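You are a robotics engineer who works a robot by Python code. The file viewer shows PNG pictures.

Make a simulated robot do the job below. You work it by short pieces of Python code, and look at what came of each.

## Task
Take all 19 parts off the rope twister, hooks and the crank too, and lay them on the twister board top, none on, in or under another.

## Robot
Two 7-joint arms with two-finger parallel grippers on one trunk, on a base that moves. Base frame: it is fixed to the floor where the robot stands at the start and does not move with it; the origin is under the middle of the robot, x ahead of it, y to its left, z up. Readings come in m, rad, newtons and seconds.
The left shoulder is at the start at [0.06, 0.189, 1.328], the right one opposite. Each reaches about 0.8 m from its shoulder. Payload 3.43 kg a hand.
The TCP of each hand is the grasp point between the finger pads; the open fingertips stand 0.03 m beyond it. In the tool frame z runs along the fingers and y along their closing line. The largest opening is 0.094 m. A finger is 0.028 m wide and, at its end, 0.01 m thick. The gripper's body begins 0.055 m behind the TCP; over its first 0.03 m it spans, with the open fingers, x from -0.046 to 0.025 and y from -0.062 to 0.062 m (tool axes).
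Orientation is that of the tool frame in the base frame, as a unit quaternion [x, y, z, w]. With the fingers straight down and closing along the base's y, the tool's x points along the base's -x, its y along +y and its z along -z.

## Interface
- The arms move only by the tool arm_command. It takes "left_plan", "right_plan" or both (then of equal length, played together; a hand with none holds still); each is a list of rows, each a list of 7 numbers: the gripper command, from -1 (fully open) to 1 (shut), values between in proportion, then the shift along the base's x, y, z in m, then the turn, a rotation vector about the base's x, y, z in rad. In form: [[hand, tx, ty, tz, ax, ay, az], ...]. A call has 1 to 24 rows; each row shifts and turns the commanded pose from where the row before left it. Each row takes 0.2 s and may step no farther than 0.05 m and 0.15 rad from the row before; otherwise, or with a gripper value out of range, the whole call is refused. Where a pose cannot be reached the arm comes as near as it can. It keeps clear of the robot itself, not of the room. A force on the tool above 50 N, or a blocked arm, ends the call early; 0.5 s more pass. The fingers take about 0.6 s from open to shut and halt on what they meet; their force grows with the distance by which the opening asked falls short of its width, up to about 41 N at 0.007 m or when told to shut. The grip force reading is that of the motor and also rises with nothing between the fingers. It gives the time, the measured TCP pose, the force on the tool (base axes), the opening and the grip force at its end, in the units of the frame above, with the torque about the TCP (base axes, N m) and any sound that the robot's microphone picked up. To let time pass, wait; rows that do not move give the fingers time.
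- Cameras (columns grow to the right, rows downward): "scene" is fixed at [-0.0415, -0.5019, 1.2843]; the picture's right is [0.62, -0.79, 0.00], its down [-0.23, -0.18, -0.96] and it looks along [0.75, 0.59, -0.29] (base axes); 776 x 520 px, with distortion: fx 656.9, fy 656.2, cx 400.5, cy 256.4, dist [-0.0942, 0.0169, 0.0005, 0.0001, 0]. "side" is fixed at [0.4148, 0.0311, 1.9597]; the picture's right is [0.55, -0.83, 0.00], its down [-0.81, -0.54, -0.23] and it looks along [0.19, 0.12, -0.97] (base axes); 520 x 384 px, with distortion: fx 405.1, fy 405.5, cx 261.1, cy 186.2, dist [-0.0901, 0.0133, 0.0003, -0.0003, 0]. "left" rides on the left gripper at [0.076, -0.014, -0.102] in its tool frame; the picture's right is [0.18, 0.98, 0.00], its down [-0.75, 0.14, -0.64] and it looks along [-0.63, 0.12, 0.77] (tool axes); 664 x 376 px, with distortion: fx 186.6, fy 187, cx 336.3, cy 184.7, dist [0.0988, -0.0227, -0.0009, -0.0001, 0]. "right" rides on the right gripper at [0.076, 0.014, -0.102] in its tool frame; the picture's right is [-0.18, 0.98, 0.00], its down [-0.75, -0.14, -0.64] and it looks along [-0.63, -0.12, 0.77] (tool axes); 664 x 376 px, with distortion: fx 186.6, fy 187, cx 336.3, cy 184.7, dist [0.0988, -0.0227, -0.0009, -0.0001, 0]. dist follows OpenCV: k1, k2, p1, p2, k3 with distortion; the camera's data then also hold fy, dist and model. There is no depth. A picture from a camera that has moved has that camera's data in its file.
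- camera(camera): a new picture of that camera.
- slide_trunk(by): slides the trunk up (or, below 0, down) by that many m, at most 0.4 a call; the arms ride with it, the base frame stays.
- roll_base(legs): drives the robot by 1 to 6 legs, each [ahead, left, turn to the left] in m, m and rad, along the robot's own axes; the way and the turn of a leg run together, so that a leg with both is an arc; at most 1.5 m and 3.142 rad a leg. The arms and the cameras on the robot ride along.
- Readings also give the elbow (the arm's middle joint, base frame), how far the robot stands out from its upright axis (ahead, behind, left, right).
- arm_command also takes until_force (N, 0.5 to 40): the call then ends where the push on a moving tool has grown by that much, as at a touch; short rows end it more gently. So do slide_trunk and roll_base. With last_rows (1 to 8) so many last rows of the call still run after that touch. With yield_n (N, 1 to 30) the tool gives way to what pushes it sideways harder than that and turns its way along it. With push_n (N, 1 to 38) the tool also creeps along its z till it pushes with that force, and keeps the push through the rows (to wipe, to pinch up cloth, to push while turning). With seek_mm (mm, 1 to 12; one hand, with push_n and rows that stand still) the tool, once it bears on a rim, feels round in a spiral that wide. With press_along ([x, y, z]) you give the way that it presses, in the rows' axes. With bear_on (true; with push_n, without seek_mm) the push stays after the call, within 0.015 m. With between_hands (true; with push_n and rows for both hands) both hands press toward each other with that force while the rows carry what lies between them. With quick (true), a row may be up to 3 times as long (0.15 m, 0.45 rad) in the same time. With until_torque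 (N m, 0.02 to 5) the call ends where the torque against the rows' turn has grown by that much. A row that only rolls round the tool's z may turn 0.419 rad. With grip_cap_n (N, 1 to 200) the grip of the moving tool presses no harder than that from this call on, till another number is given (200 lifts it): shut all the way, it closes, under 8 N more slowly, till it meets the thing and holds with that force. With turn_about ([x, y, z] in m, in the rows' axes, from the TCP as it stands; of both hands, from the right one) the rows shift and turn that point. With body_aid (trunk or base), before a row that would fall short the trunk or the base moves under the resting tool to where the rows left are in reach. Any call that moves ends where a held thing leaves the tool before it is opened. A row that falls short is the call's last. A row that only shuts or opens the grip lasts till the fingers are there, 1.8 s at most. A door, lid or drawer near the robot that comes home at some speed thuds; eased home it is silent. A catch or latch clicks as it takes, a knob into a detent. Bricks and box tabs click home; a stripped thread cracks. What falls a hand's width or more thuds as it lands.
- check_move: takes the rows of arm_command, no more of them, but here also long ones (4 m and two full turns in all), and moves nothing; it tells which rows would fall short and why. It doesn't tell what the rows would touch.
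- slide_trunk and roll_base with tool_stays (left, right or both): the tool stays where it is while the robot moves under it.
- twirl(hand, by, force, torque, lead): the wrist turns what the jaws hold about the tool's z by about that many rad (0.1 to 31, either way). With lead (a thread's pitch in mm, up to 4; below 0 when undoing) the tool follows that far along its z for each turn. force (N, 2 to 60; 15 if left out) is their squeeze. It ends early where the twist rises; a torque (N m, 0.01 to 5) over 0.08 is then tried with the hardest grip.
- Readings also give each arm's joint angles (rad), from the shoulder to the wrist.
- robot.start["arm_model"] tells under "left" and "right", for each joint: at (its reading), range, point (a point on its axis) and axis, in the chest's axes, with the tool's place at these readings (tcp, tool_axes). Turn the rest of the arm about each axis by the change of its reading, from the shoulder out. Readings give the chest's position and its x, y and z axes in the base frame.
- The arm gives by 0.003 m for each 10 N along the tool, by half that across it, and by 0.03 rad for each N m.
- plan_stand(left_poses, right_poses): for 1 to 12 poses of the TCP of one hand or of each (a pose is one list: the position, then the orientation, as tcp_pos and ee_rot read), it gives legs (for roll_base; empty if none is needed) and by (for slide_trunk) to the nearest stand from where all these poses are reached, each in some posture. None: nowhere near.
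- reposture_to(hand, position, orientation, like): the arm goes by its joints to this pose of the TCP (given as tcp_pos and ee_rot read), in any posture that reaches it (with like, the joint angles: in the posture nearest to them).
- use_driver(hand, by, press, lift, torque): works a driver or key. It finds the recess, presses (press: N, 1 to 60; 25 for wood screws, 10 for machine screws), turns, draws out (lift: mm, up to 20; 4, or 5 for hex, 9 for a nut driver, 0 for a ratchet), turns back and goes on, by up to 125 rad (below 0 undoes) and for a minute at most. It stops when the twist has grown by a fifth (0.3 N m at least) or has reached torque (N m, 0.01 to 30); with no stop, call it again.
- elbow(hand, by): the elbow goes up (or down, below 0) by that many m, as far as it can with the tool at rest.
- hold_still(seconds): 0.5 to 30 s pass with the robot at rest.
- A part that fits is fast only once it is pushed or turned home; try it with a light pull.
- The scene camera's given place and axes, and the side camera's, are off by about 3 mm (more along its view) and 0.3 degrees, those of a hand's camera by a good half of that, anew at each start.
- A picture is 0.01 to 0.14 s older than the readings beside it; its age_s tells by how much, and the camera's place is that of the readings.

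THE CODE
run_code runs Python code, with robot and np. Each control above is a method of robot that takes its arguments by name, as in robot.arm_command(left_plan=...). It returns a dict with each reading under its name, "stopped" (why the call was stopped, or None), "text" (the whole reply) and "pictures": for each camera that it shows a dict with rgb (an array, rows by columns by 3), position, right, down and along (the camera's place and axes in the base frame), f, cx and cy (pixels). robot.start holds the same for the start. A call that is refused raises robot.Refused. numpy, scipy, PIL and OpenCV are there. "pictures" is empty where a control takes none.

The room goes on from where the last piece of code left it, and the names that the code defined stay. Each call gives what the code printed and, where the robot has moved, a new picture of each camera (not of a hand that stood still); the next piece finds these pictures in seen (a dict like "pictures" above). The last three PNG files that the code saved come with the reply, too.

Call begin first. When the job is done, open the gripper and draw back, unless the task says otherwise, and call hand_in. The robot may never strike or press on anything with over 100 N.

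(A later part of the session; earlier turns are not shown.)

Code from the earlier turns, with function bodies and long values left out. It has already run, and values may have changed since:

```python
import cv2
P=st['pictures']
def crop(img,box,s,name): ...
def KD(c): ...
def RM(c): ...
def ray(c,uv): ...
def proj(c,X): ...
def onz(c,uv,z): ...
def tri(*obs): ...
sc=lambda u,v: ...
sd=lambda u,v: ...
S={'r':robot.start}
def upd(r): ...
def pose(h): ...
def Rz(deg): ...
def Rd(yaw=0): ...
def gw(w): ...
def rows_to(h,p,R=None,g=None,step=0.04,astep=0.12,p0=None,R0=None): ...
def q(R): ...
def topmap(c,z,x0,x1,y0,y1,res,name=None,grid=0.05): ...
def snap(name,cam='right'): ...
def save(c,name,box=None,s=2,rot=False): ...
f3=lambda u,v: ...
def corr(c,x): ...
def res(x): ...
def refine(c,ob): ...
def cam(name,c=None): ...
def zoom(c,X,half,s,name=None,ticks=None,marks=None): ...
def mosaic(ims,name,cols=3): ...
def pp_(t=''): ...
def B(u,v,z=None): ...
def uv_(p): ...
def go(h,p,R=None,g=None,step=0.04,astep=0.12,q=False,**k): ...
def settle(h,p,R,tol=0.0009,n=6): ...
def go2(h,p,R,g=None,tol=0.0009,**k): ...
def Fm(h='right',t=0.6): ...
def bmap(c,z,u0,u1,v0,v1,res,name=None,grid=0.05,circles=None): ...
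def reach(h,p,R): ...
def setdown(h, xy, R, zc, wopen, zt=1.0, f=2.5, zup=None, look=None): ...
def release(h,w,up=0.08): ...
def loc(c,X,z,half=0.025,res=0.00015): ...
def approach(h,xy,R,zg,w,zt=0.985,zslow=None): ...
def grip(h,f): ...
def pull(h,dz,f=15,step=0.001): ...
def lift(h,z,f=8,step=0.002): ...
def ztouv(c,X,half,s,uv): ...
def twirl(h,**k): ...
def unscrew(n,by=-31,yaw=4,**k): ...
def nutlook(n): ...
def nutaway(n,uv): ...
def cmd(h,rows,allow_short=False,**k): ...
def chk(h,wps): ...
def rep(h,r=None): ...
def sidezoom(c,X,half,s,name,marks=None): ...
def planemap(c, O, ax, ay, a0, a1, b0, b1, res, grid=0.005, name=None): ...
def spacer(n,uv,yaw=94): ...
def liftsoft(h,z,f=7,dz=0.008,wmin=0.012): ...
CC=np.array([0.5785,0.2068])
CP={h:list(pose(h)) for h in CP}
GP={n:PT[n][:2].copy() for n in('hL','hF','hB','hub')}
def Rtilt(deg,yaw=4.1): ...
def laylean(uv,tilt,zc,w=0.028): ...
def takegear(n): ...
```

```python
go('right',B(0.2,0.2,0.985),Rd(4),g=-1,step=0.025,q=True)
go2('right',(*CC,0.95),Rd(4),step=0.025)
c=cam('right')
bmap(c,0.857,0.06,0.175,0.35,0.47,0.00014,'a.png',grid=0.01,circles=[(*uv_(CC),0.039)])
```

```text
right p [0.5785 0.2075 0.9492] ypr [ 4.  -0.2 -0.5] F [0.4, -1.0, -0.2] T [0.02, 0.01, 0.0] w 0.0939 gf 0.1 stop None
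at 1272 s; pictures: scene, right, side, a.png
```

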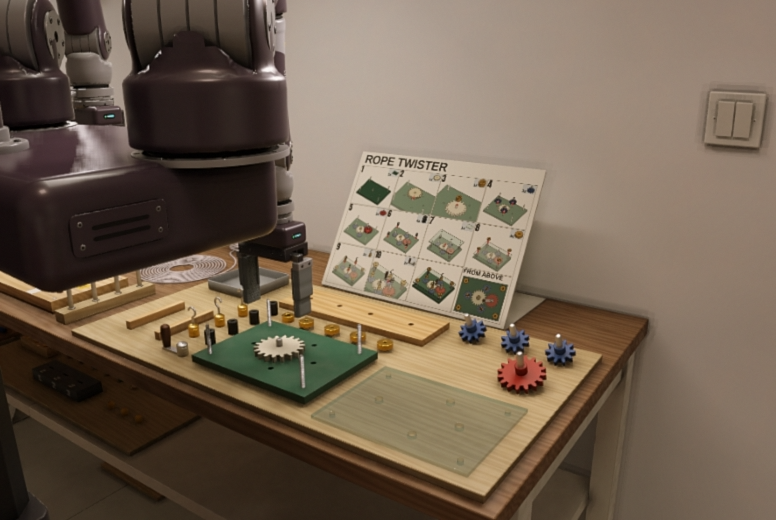

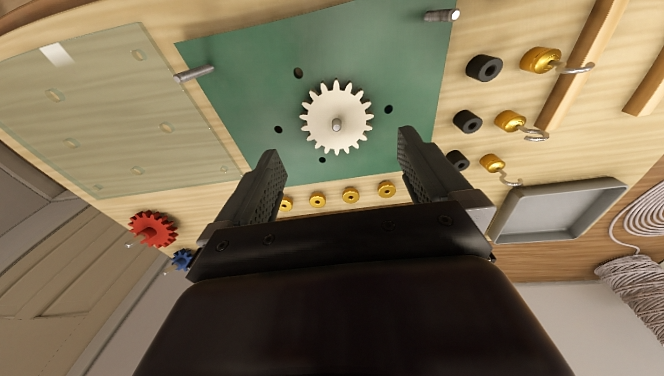

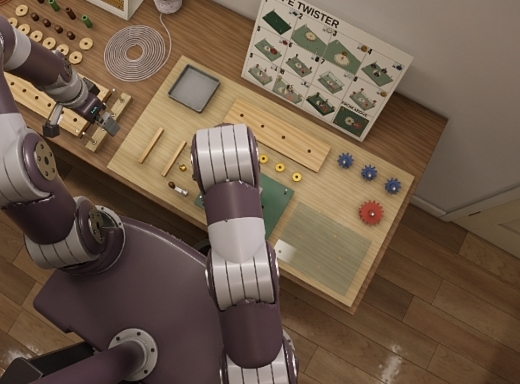

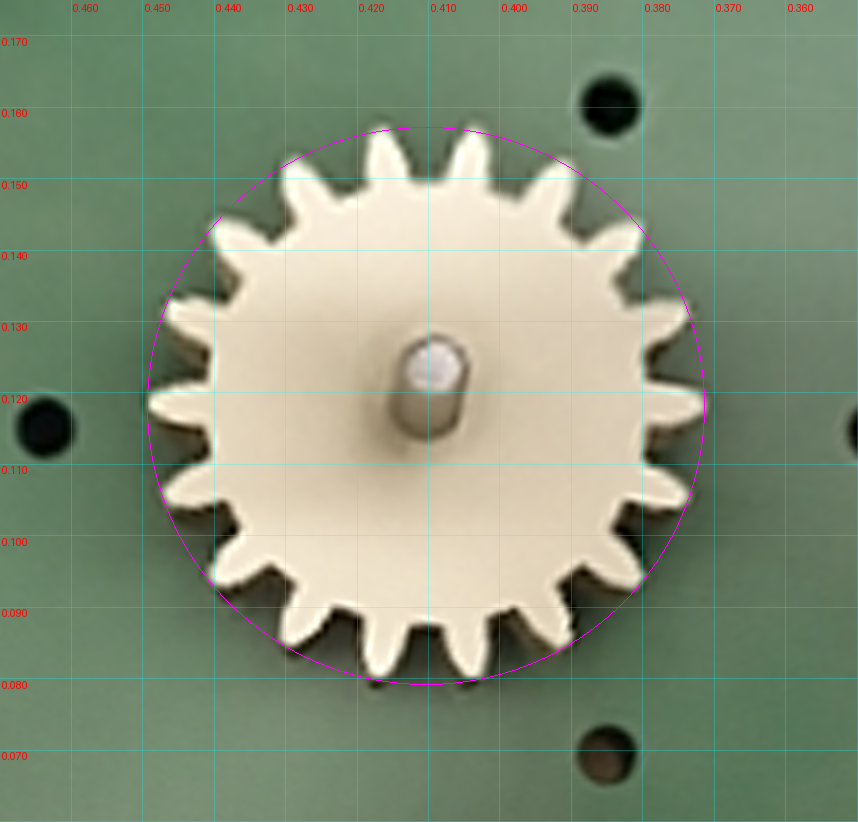

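```python
go2('right',(*CC,0.886),Rd(14.1),step=0.005,until_force=4)
r=cmd('right',[[-1,0,0,-0.0007,0,0,0]]*16,until_force=2.5); rep('right')
zb=pose('right')[0][2]; print('base top',zb-0.03)
go2('right',(*CC,zb+0.001),Rd(14.1))
grip('right',25); assert 0.07<S['r']['right_grip_width']<0.082
a=zoom(cam('right'),[*CC,0.857],70,5)
liftsoft('right',0.91,wmin=0.07)
mosaic([a,zoom(cam('scene'),[*CC,0.87],70,5)],'a.png')
```

```text
right p [0.5793 0.2067 0.8865] ypr [14.2 -0.1 -0.2] F [-0.3, -0.1, -0.2] T [0.02, 0.02, 0.04] w 0.0939 gf 0.1 stop None
right p [0.5778 0.207  0.8779] ypr [14.2 -0.1 -0.2] F [-0.3, -0.4, 0.4] T [0.04, 0.03, 0.03] w 0.0939 gf 0.1 stop stopped in row 15 (right hand): the force on the tool changed by as much as was asked; the commanded pose now lies on the row's line, as far along as the tool got
base top 0.8479
right p [0.579  0.2064 0.8784] ypr [13.8  0.2  0.1] F [-0.2, -0.2, -0.4] T [0.04, 0.02, 0.03] w 0.0939 gf 0.1 stop None
right p [0.5795 0.2068 0.8788] ypr [13.8  0.2 -0. ] F [0.2, -1.0, 0.4] T [0.0, 0.0, 0.02] w 0.0762 gf 23.4 stop None
   z 0.8871 F [0.0, 2.3, -0.5] w 0.0762
   z 0.8942 F [0.4, 0.4, -0.6] w 0.0762
   z 0.9025 F [0.2, -0.3, -1.1] w 0.0762
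   z 0.9107 F [-0.2, 0.6, -0.1] w 0.0762
at 1287 s; pictures: scene, right, side, a.png
```

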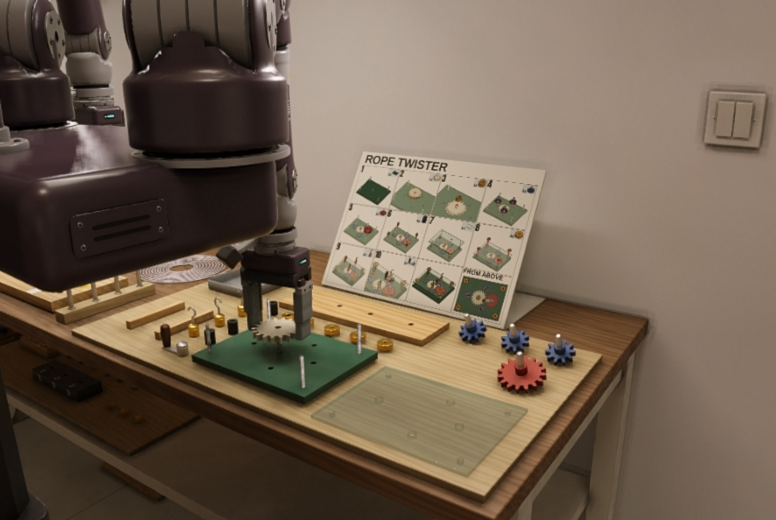

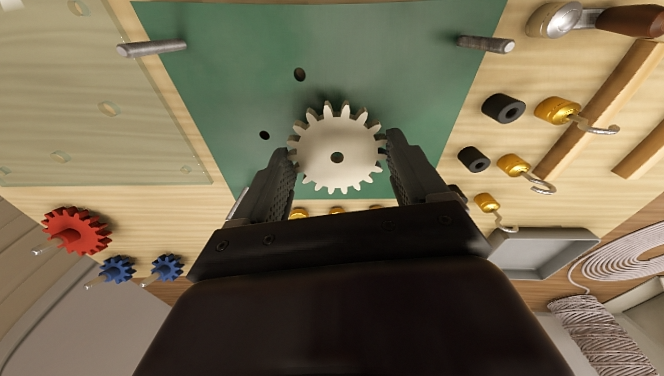

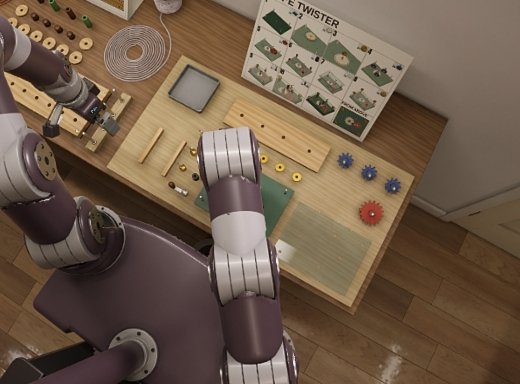

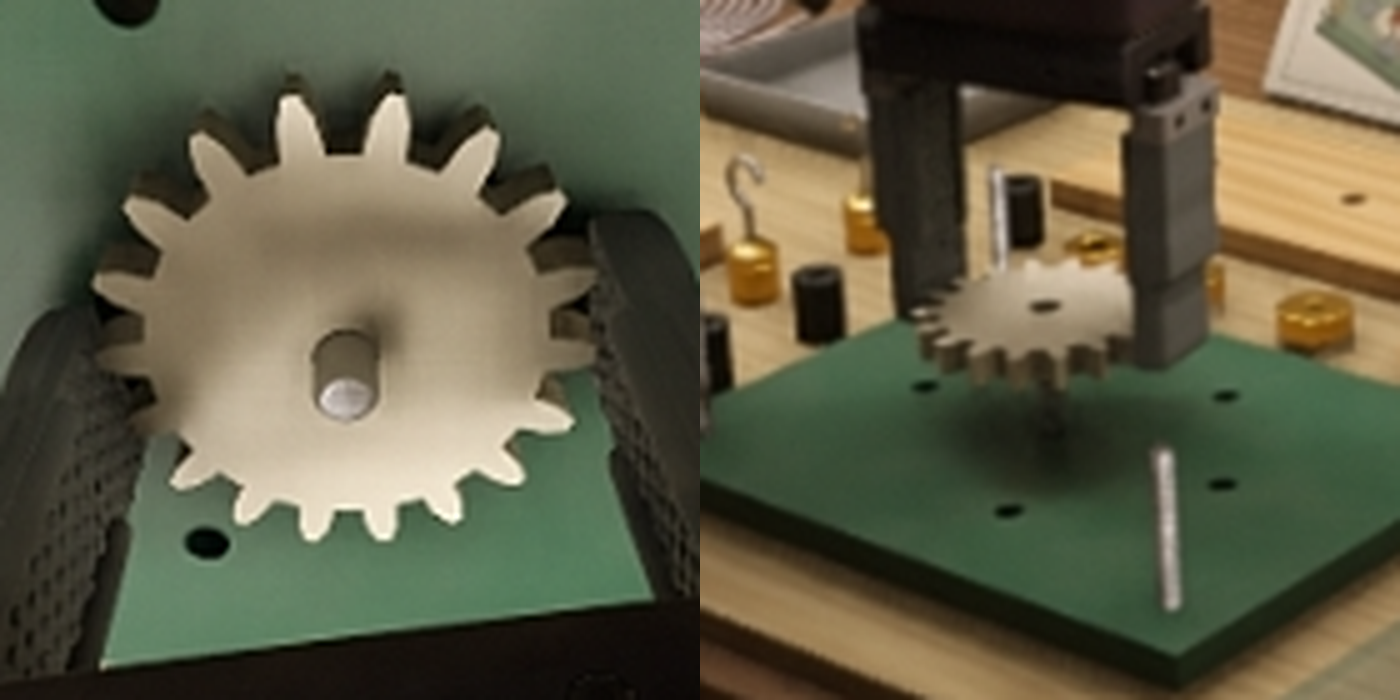

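```python
go('right',(*CP['right'][0][:2],0.965),step=0.008,q=True)
uv=(0.25,0.19)
r=setdown('right',B(*uv),Rd(4.1),0.8625,0.03,zt=0.965); assert r['stopped']
zoom(cam('scene'),B(*uv,0.85),70,6,'a.png')
release('right',0.09,up=0.13)
bmap(cam('right'),0.84,0.15,0.43,-0.01,0.33,0.0004,'b.png')
```

```text
right p [ 0.7277 -0.0019  0.8625] ypr [ 4.   0.1 -0. ] F [-0.2, 0.4, -0.6] T [0.01, 0.01, 0.01] w 0.0762 gf 23.6 stop stopped in row 12 (right hand): the force on the tool changed by as much as was asked; the commanded pose now lies on the row's line, as far along as the tool got
right p [ 0.7267 -0.0039  0.9929] ypr [ 4.   0.2 -0. ] F [0.0, 0.2, -1.5] T [0.02, 0.03, 0.0] w 0.0903 gf 0.1 stop None
at 1301 s; pictures: scene, right, side, a.png, b.png
```

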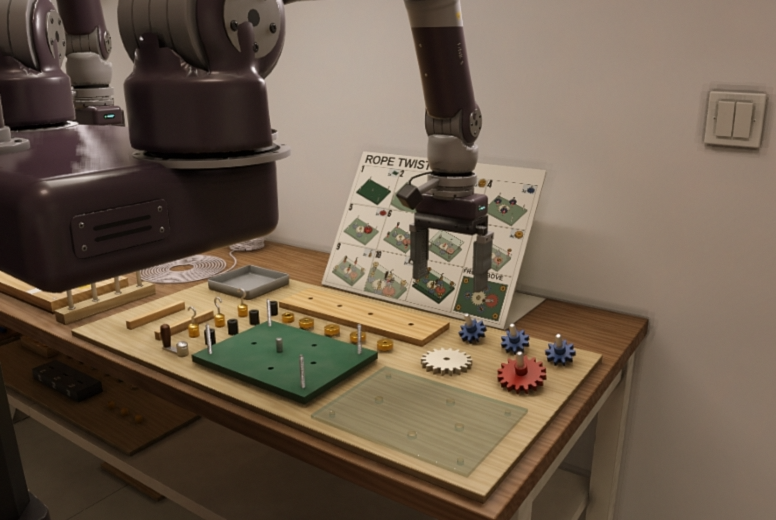

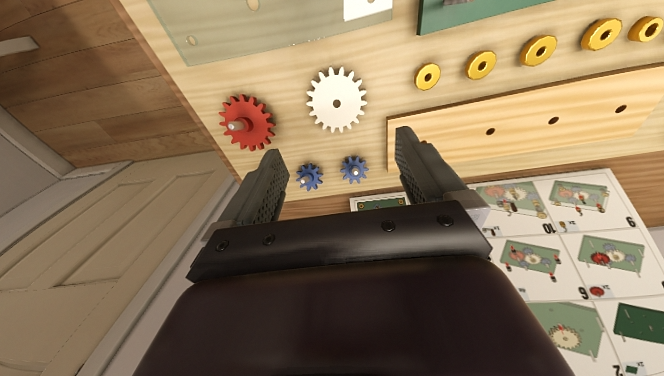

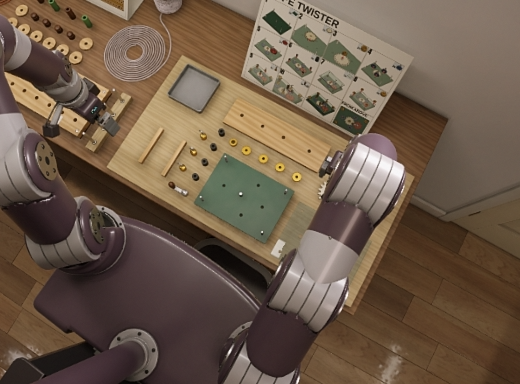

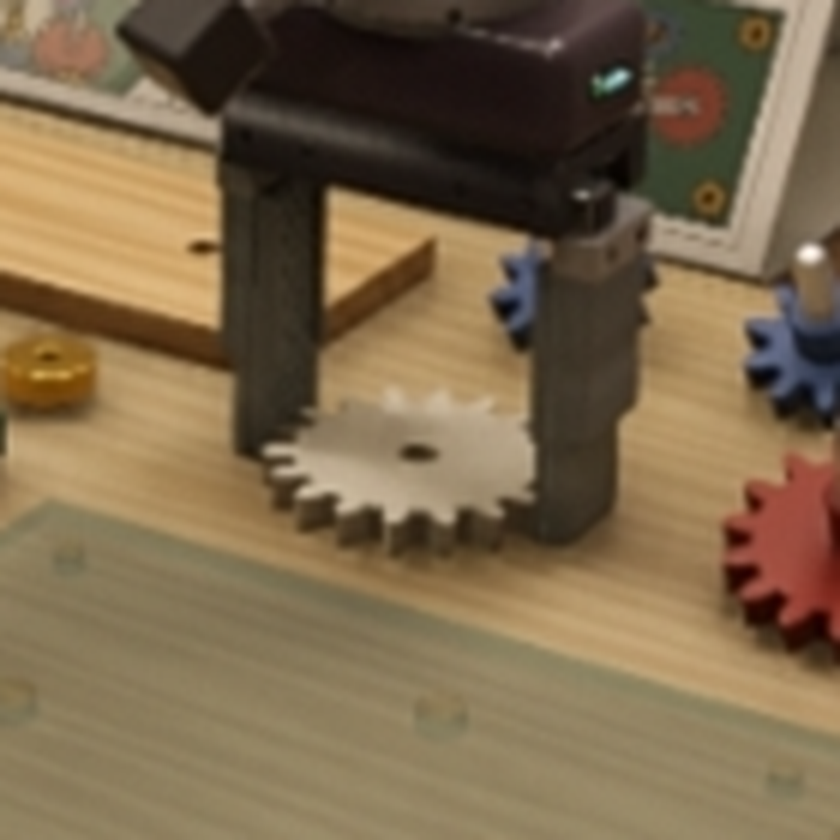

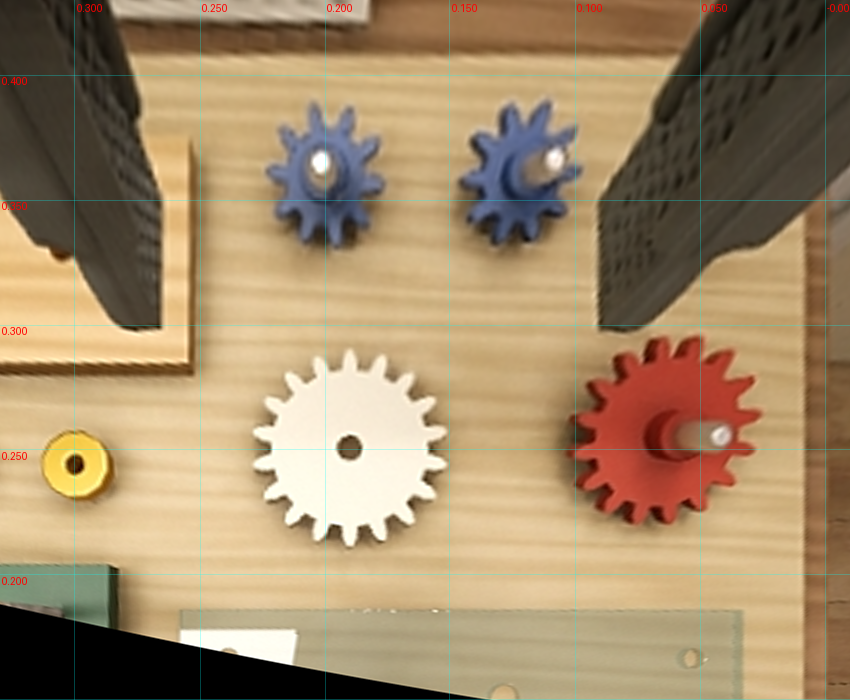

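```python
go('right',(0.60,0.0,1.10),Rd(4),g=-1,step=0.025)
r=upd(robot.roll_base(legs=[[-0.25,0.0,0]])); CP={h:list(pose(h)) for h in CP}; print(r['stopped']); rep('right'); rep('left')
s0=cam('scene')
upd(robot.hold_still(seconds=8))
s1=cam('scene'); t1=cam('side')
d=np.abs(cv2.GaussianBlur(s0['rgb'],(5,5),0).astype(int)-cv2.GaussianBlur(s1['rgb'],(5,5),0).astype(int)).max(-1)[270:500,140:610]; print('max change',d.max())
bmap(t1,0.838,-0.04,0.46,-0.04,0.84,0.00065,'a.png',grid=None)
save(s1,'b.png',(110,255,630,510),3)
a=bmap(cam('side',P['side']),0.838,-0.1,0.62,-0.06,1.15,0.0016,grid=None); b=bmap(t1,0.838,-0.1,0.62,-0.06,1.15,0.0016,grid=None); mosaic([a,b],'c.png',cols=1)
```

```text
right p [0.6008 0.0007 1.1006] ypr [ 4.1 -0.2  0.4] F [-1.3, 0.3, 0.0] T [-0.03, 0.05, 0.03] w 0.0941 gf 0.1 stop None
None
right p [0.3457 0.0002 1.1002] ypr [ 4.1 -0.1  0.3] F [0.6, -0.6, -0.3] T [0.03, 0.0, -0.01] w 0.0941 gf 0.1 stop None
left p [0.2538 0.5518 1.1078] ypr [ 0.2 -0.  -0.1] F [0.5, -0.3, 0.7] T [-0.02, 0.0, 0.0] w 0.0939 gf 0.0 stop None
max change 24
at 1314 s; pictures: scene, right, left, side, a.png, b.png, c.png
```

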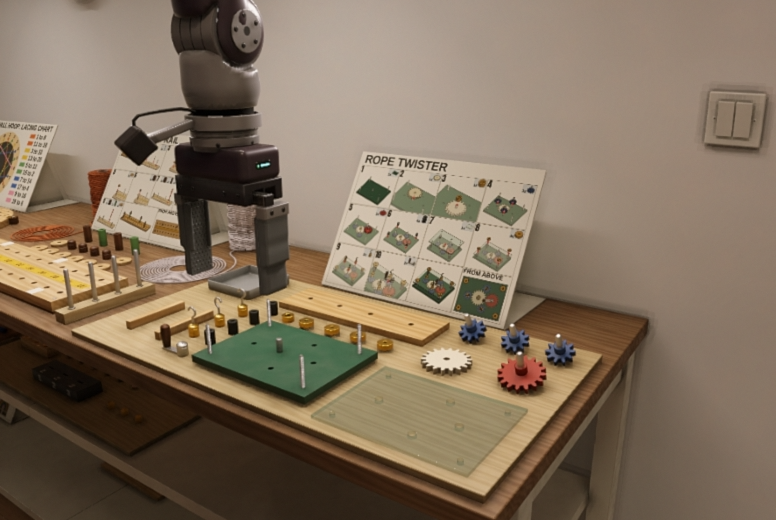

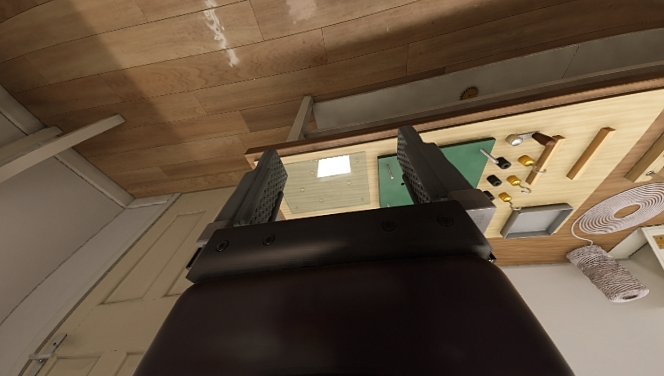

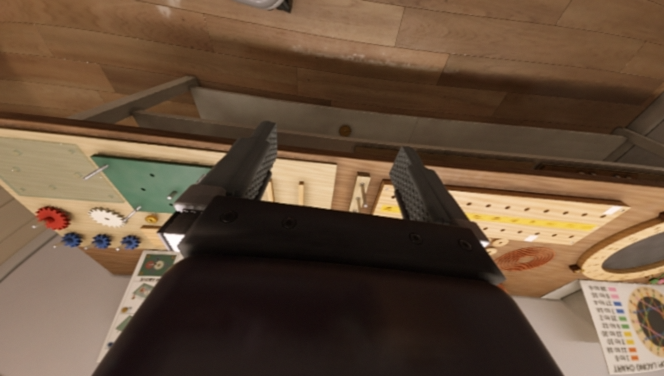

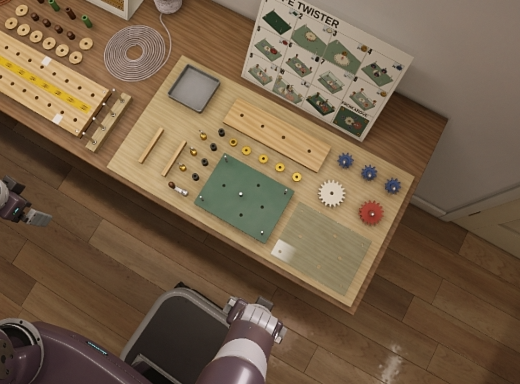

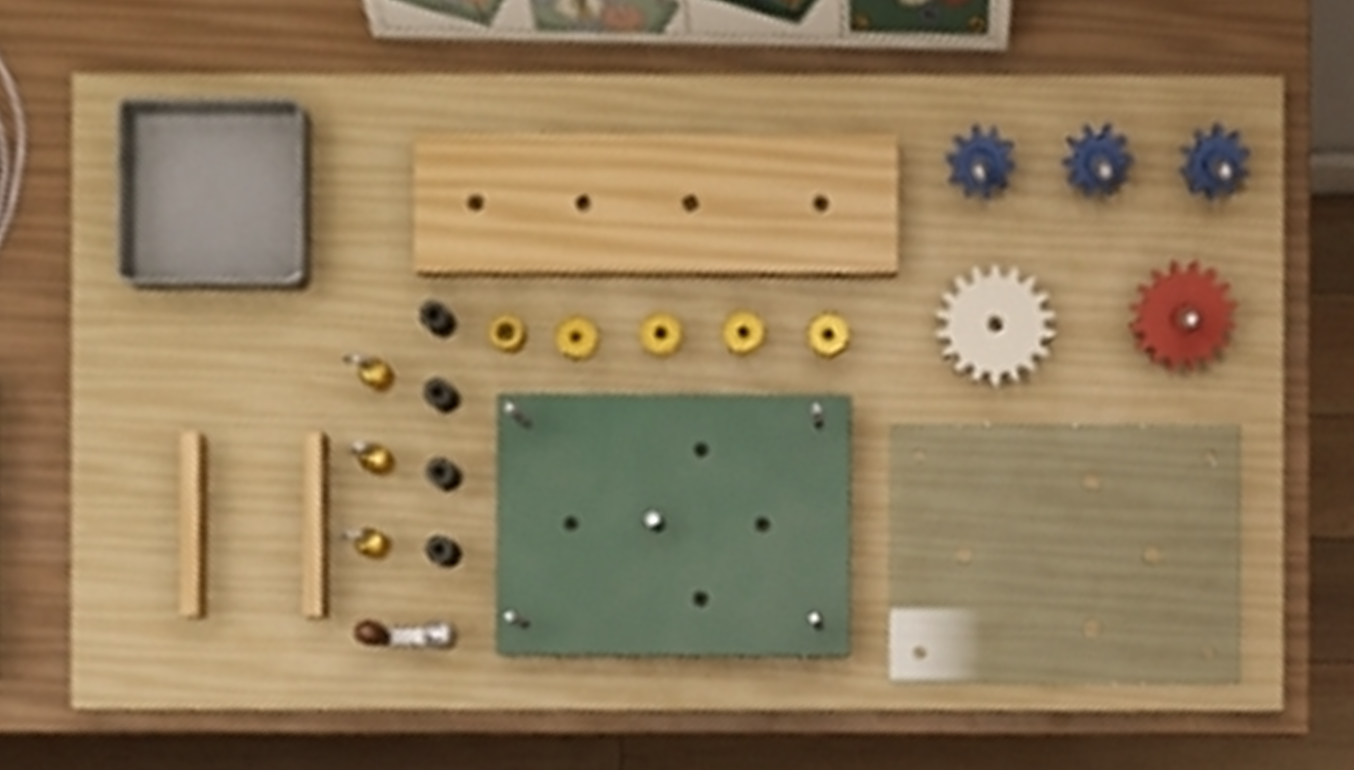

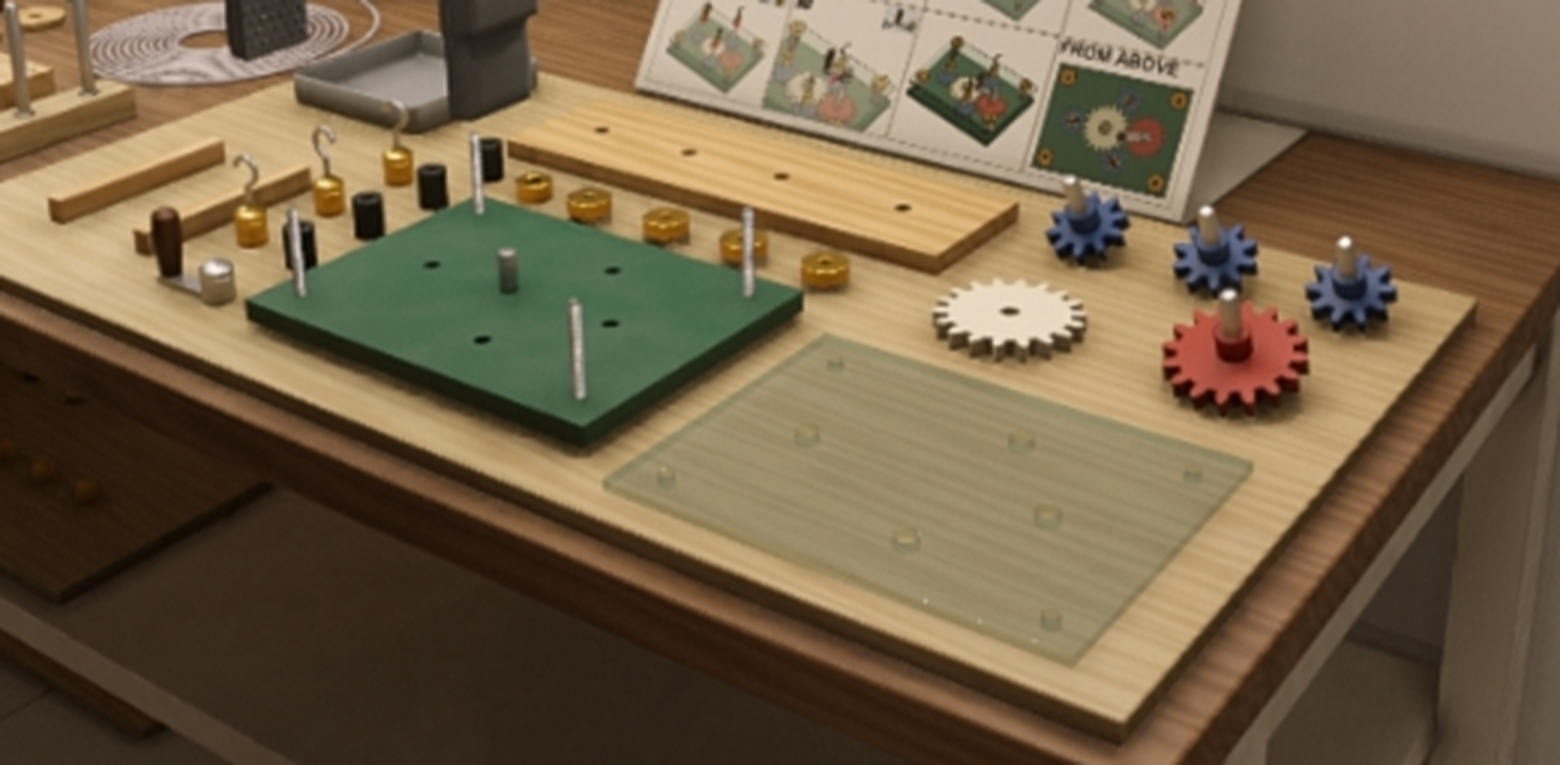

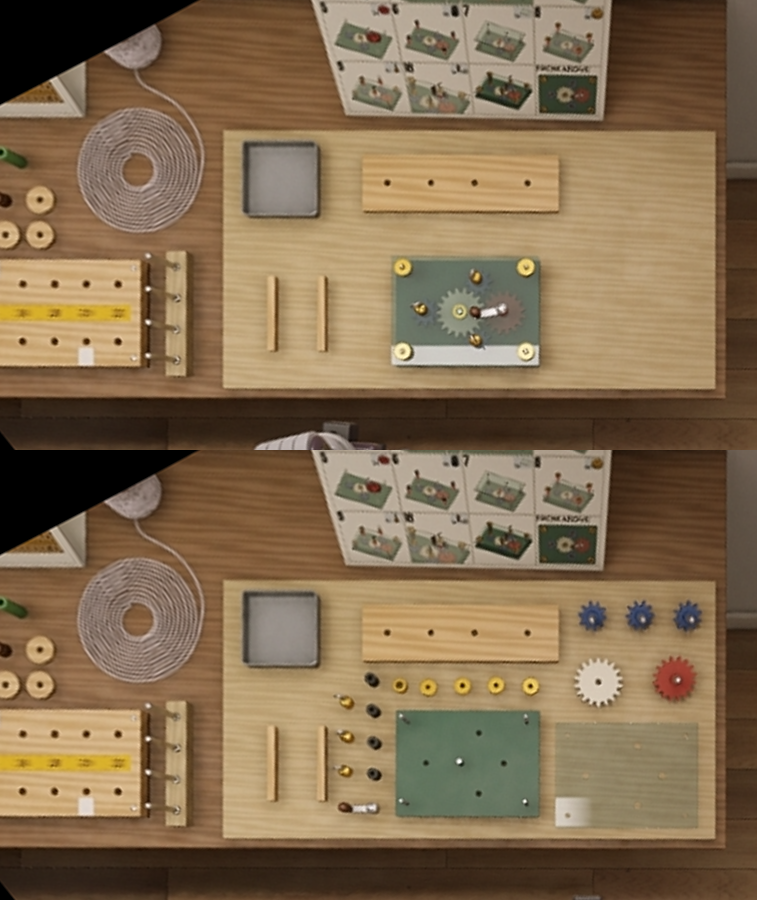

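```python
ys,xs=np.nonzero(d>10); print(len(ys),(xs.min()+140,xs.max()+140,ys.min()+270,ys.max()+270) if len(ys) else '')
upd(robot.hold_still(seconds=10)); s2=cam('scene')
d2=np.abs(cv2.GaussianBlur(s2['rgb'],(5,5),0).astype(int)-cv2.GaussianBlur(s1['rgb'],(5,5),0).astype(int)).max(-1)[297:500,140:610]; print(d2.max())
```

```text
62 (np.int64(185), np.int64(286), np.int64(270), np.int64(296))
2
at 1324 s; pictures: scene, side
```

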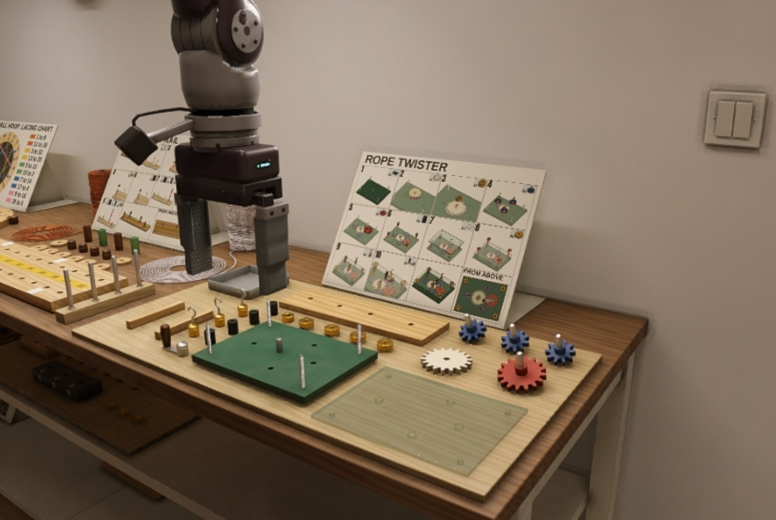

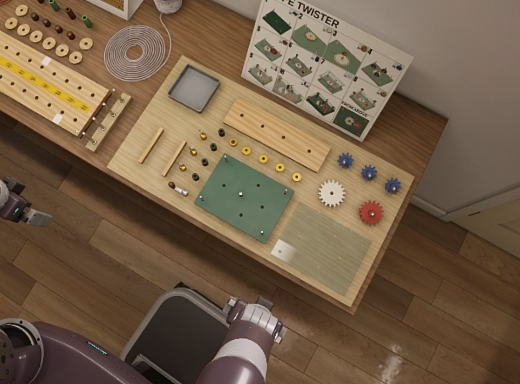

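Request:
hand_in()

```text
Handed in.
```

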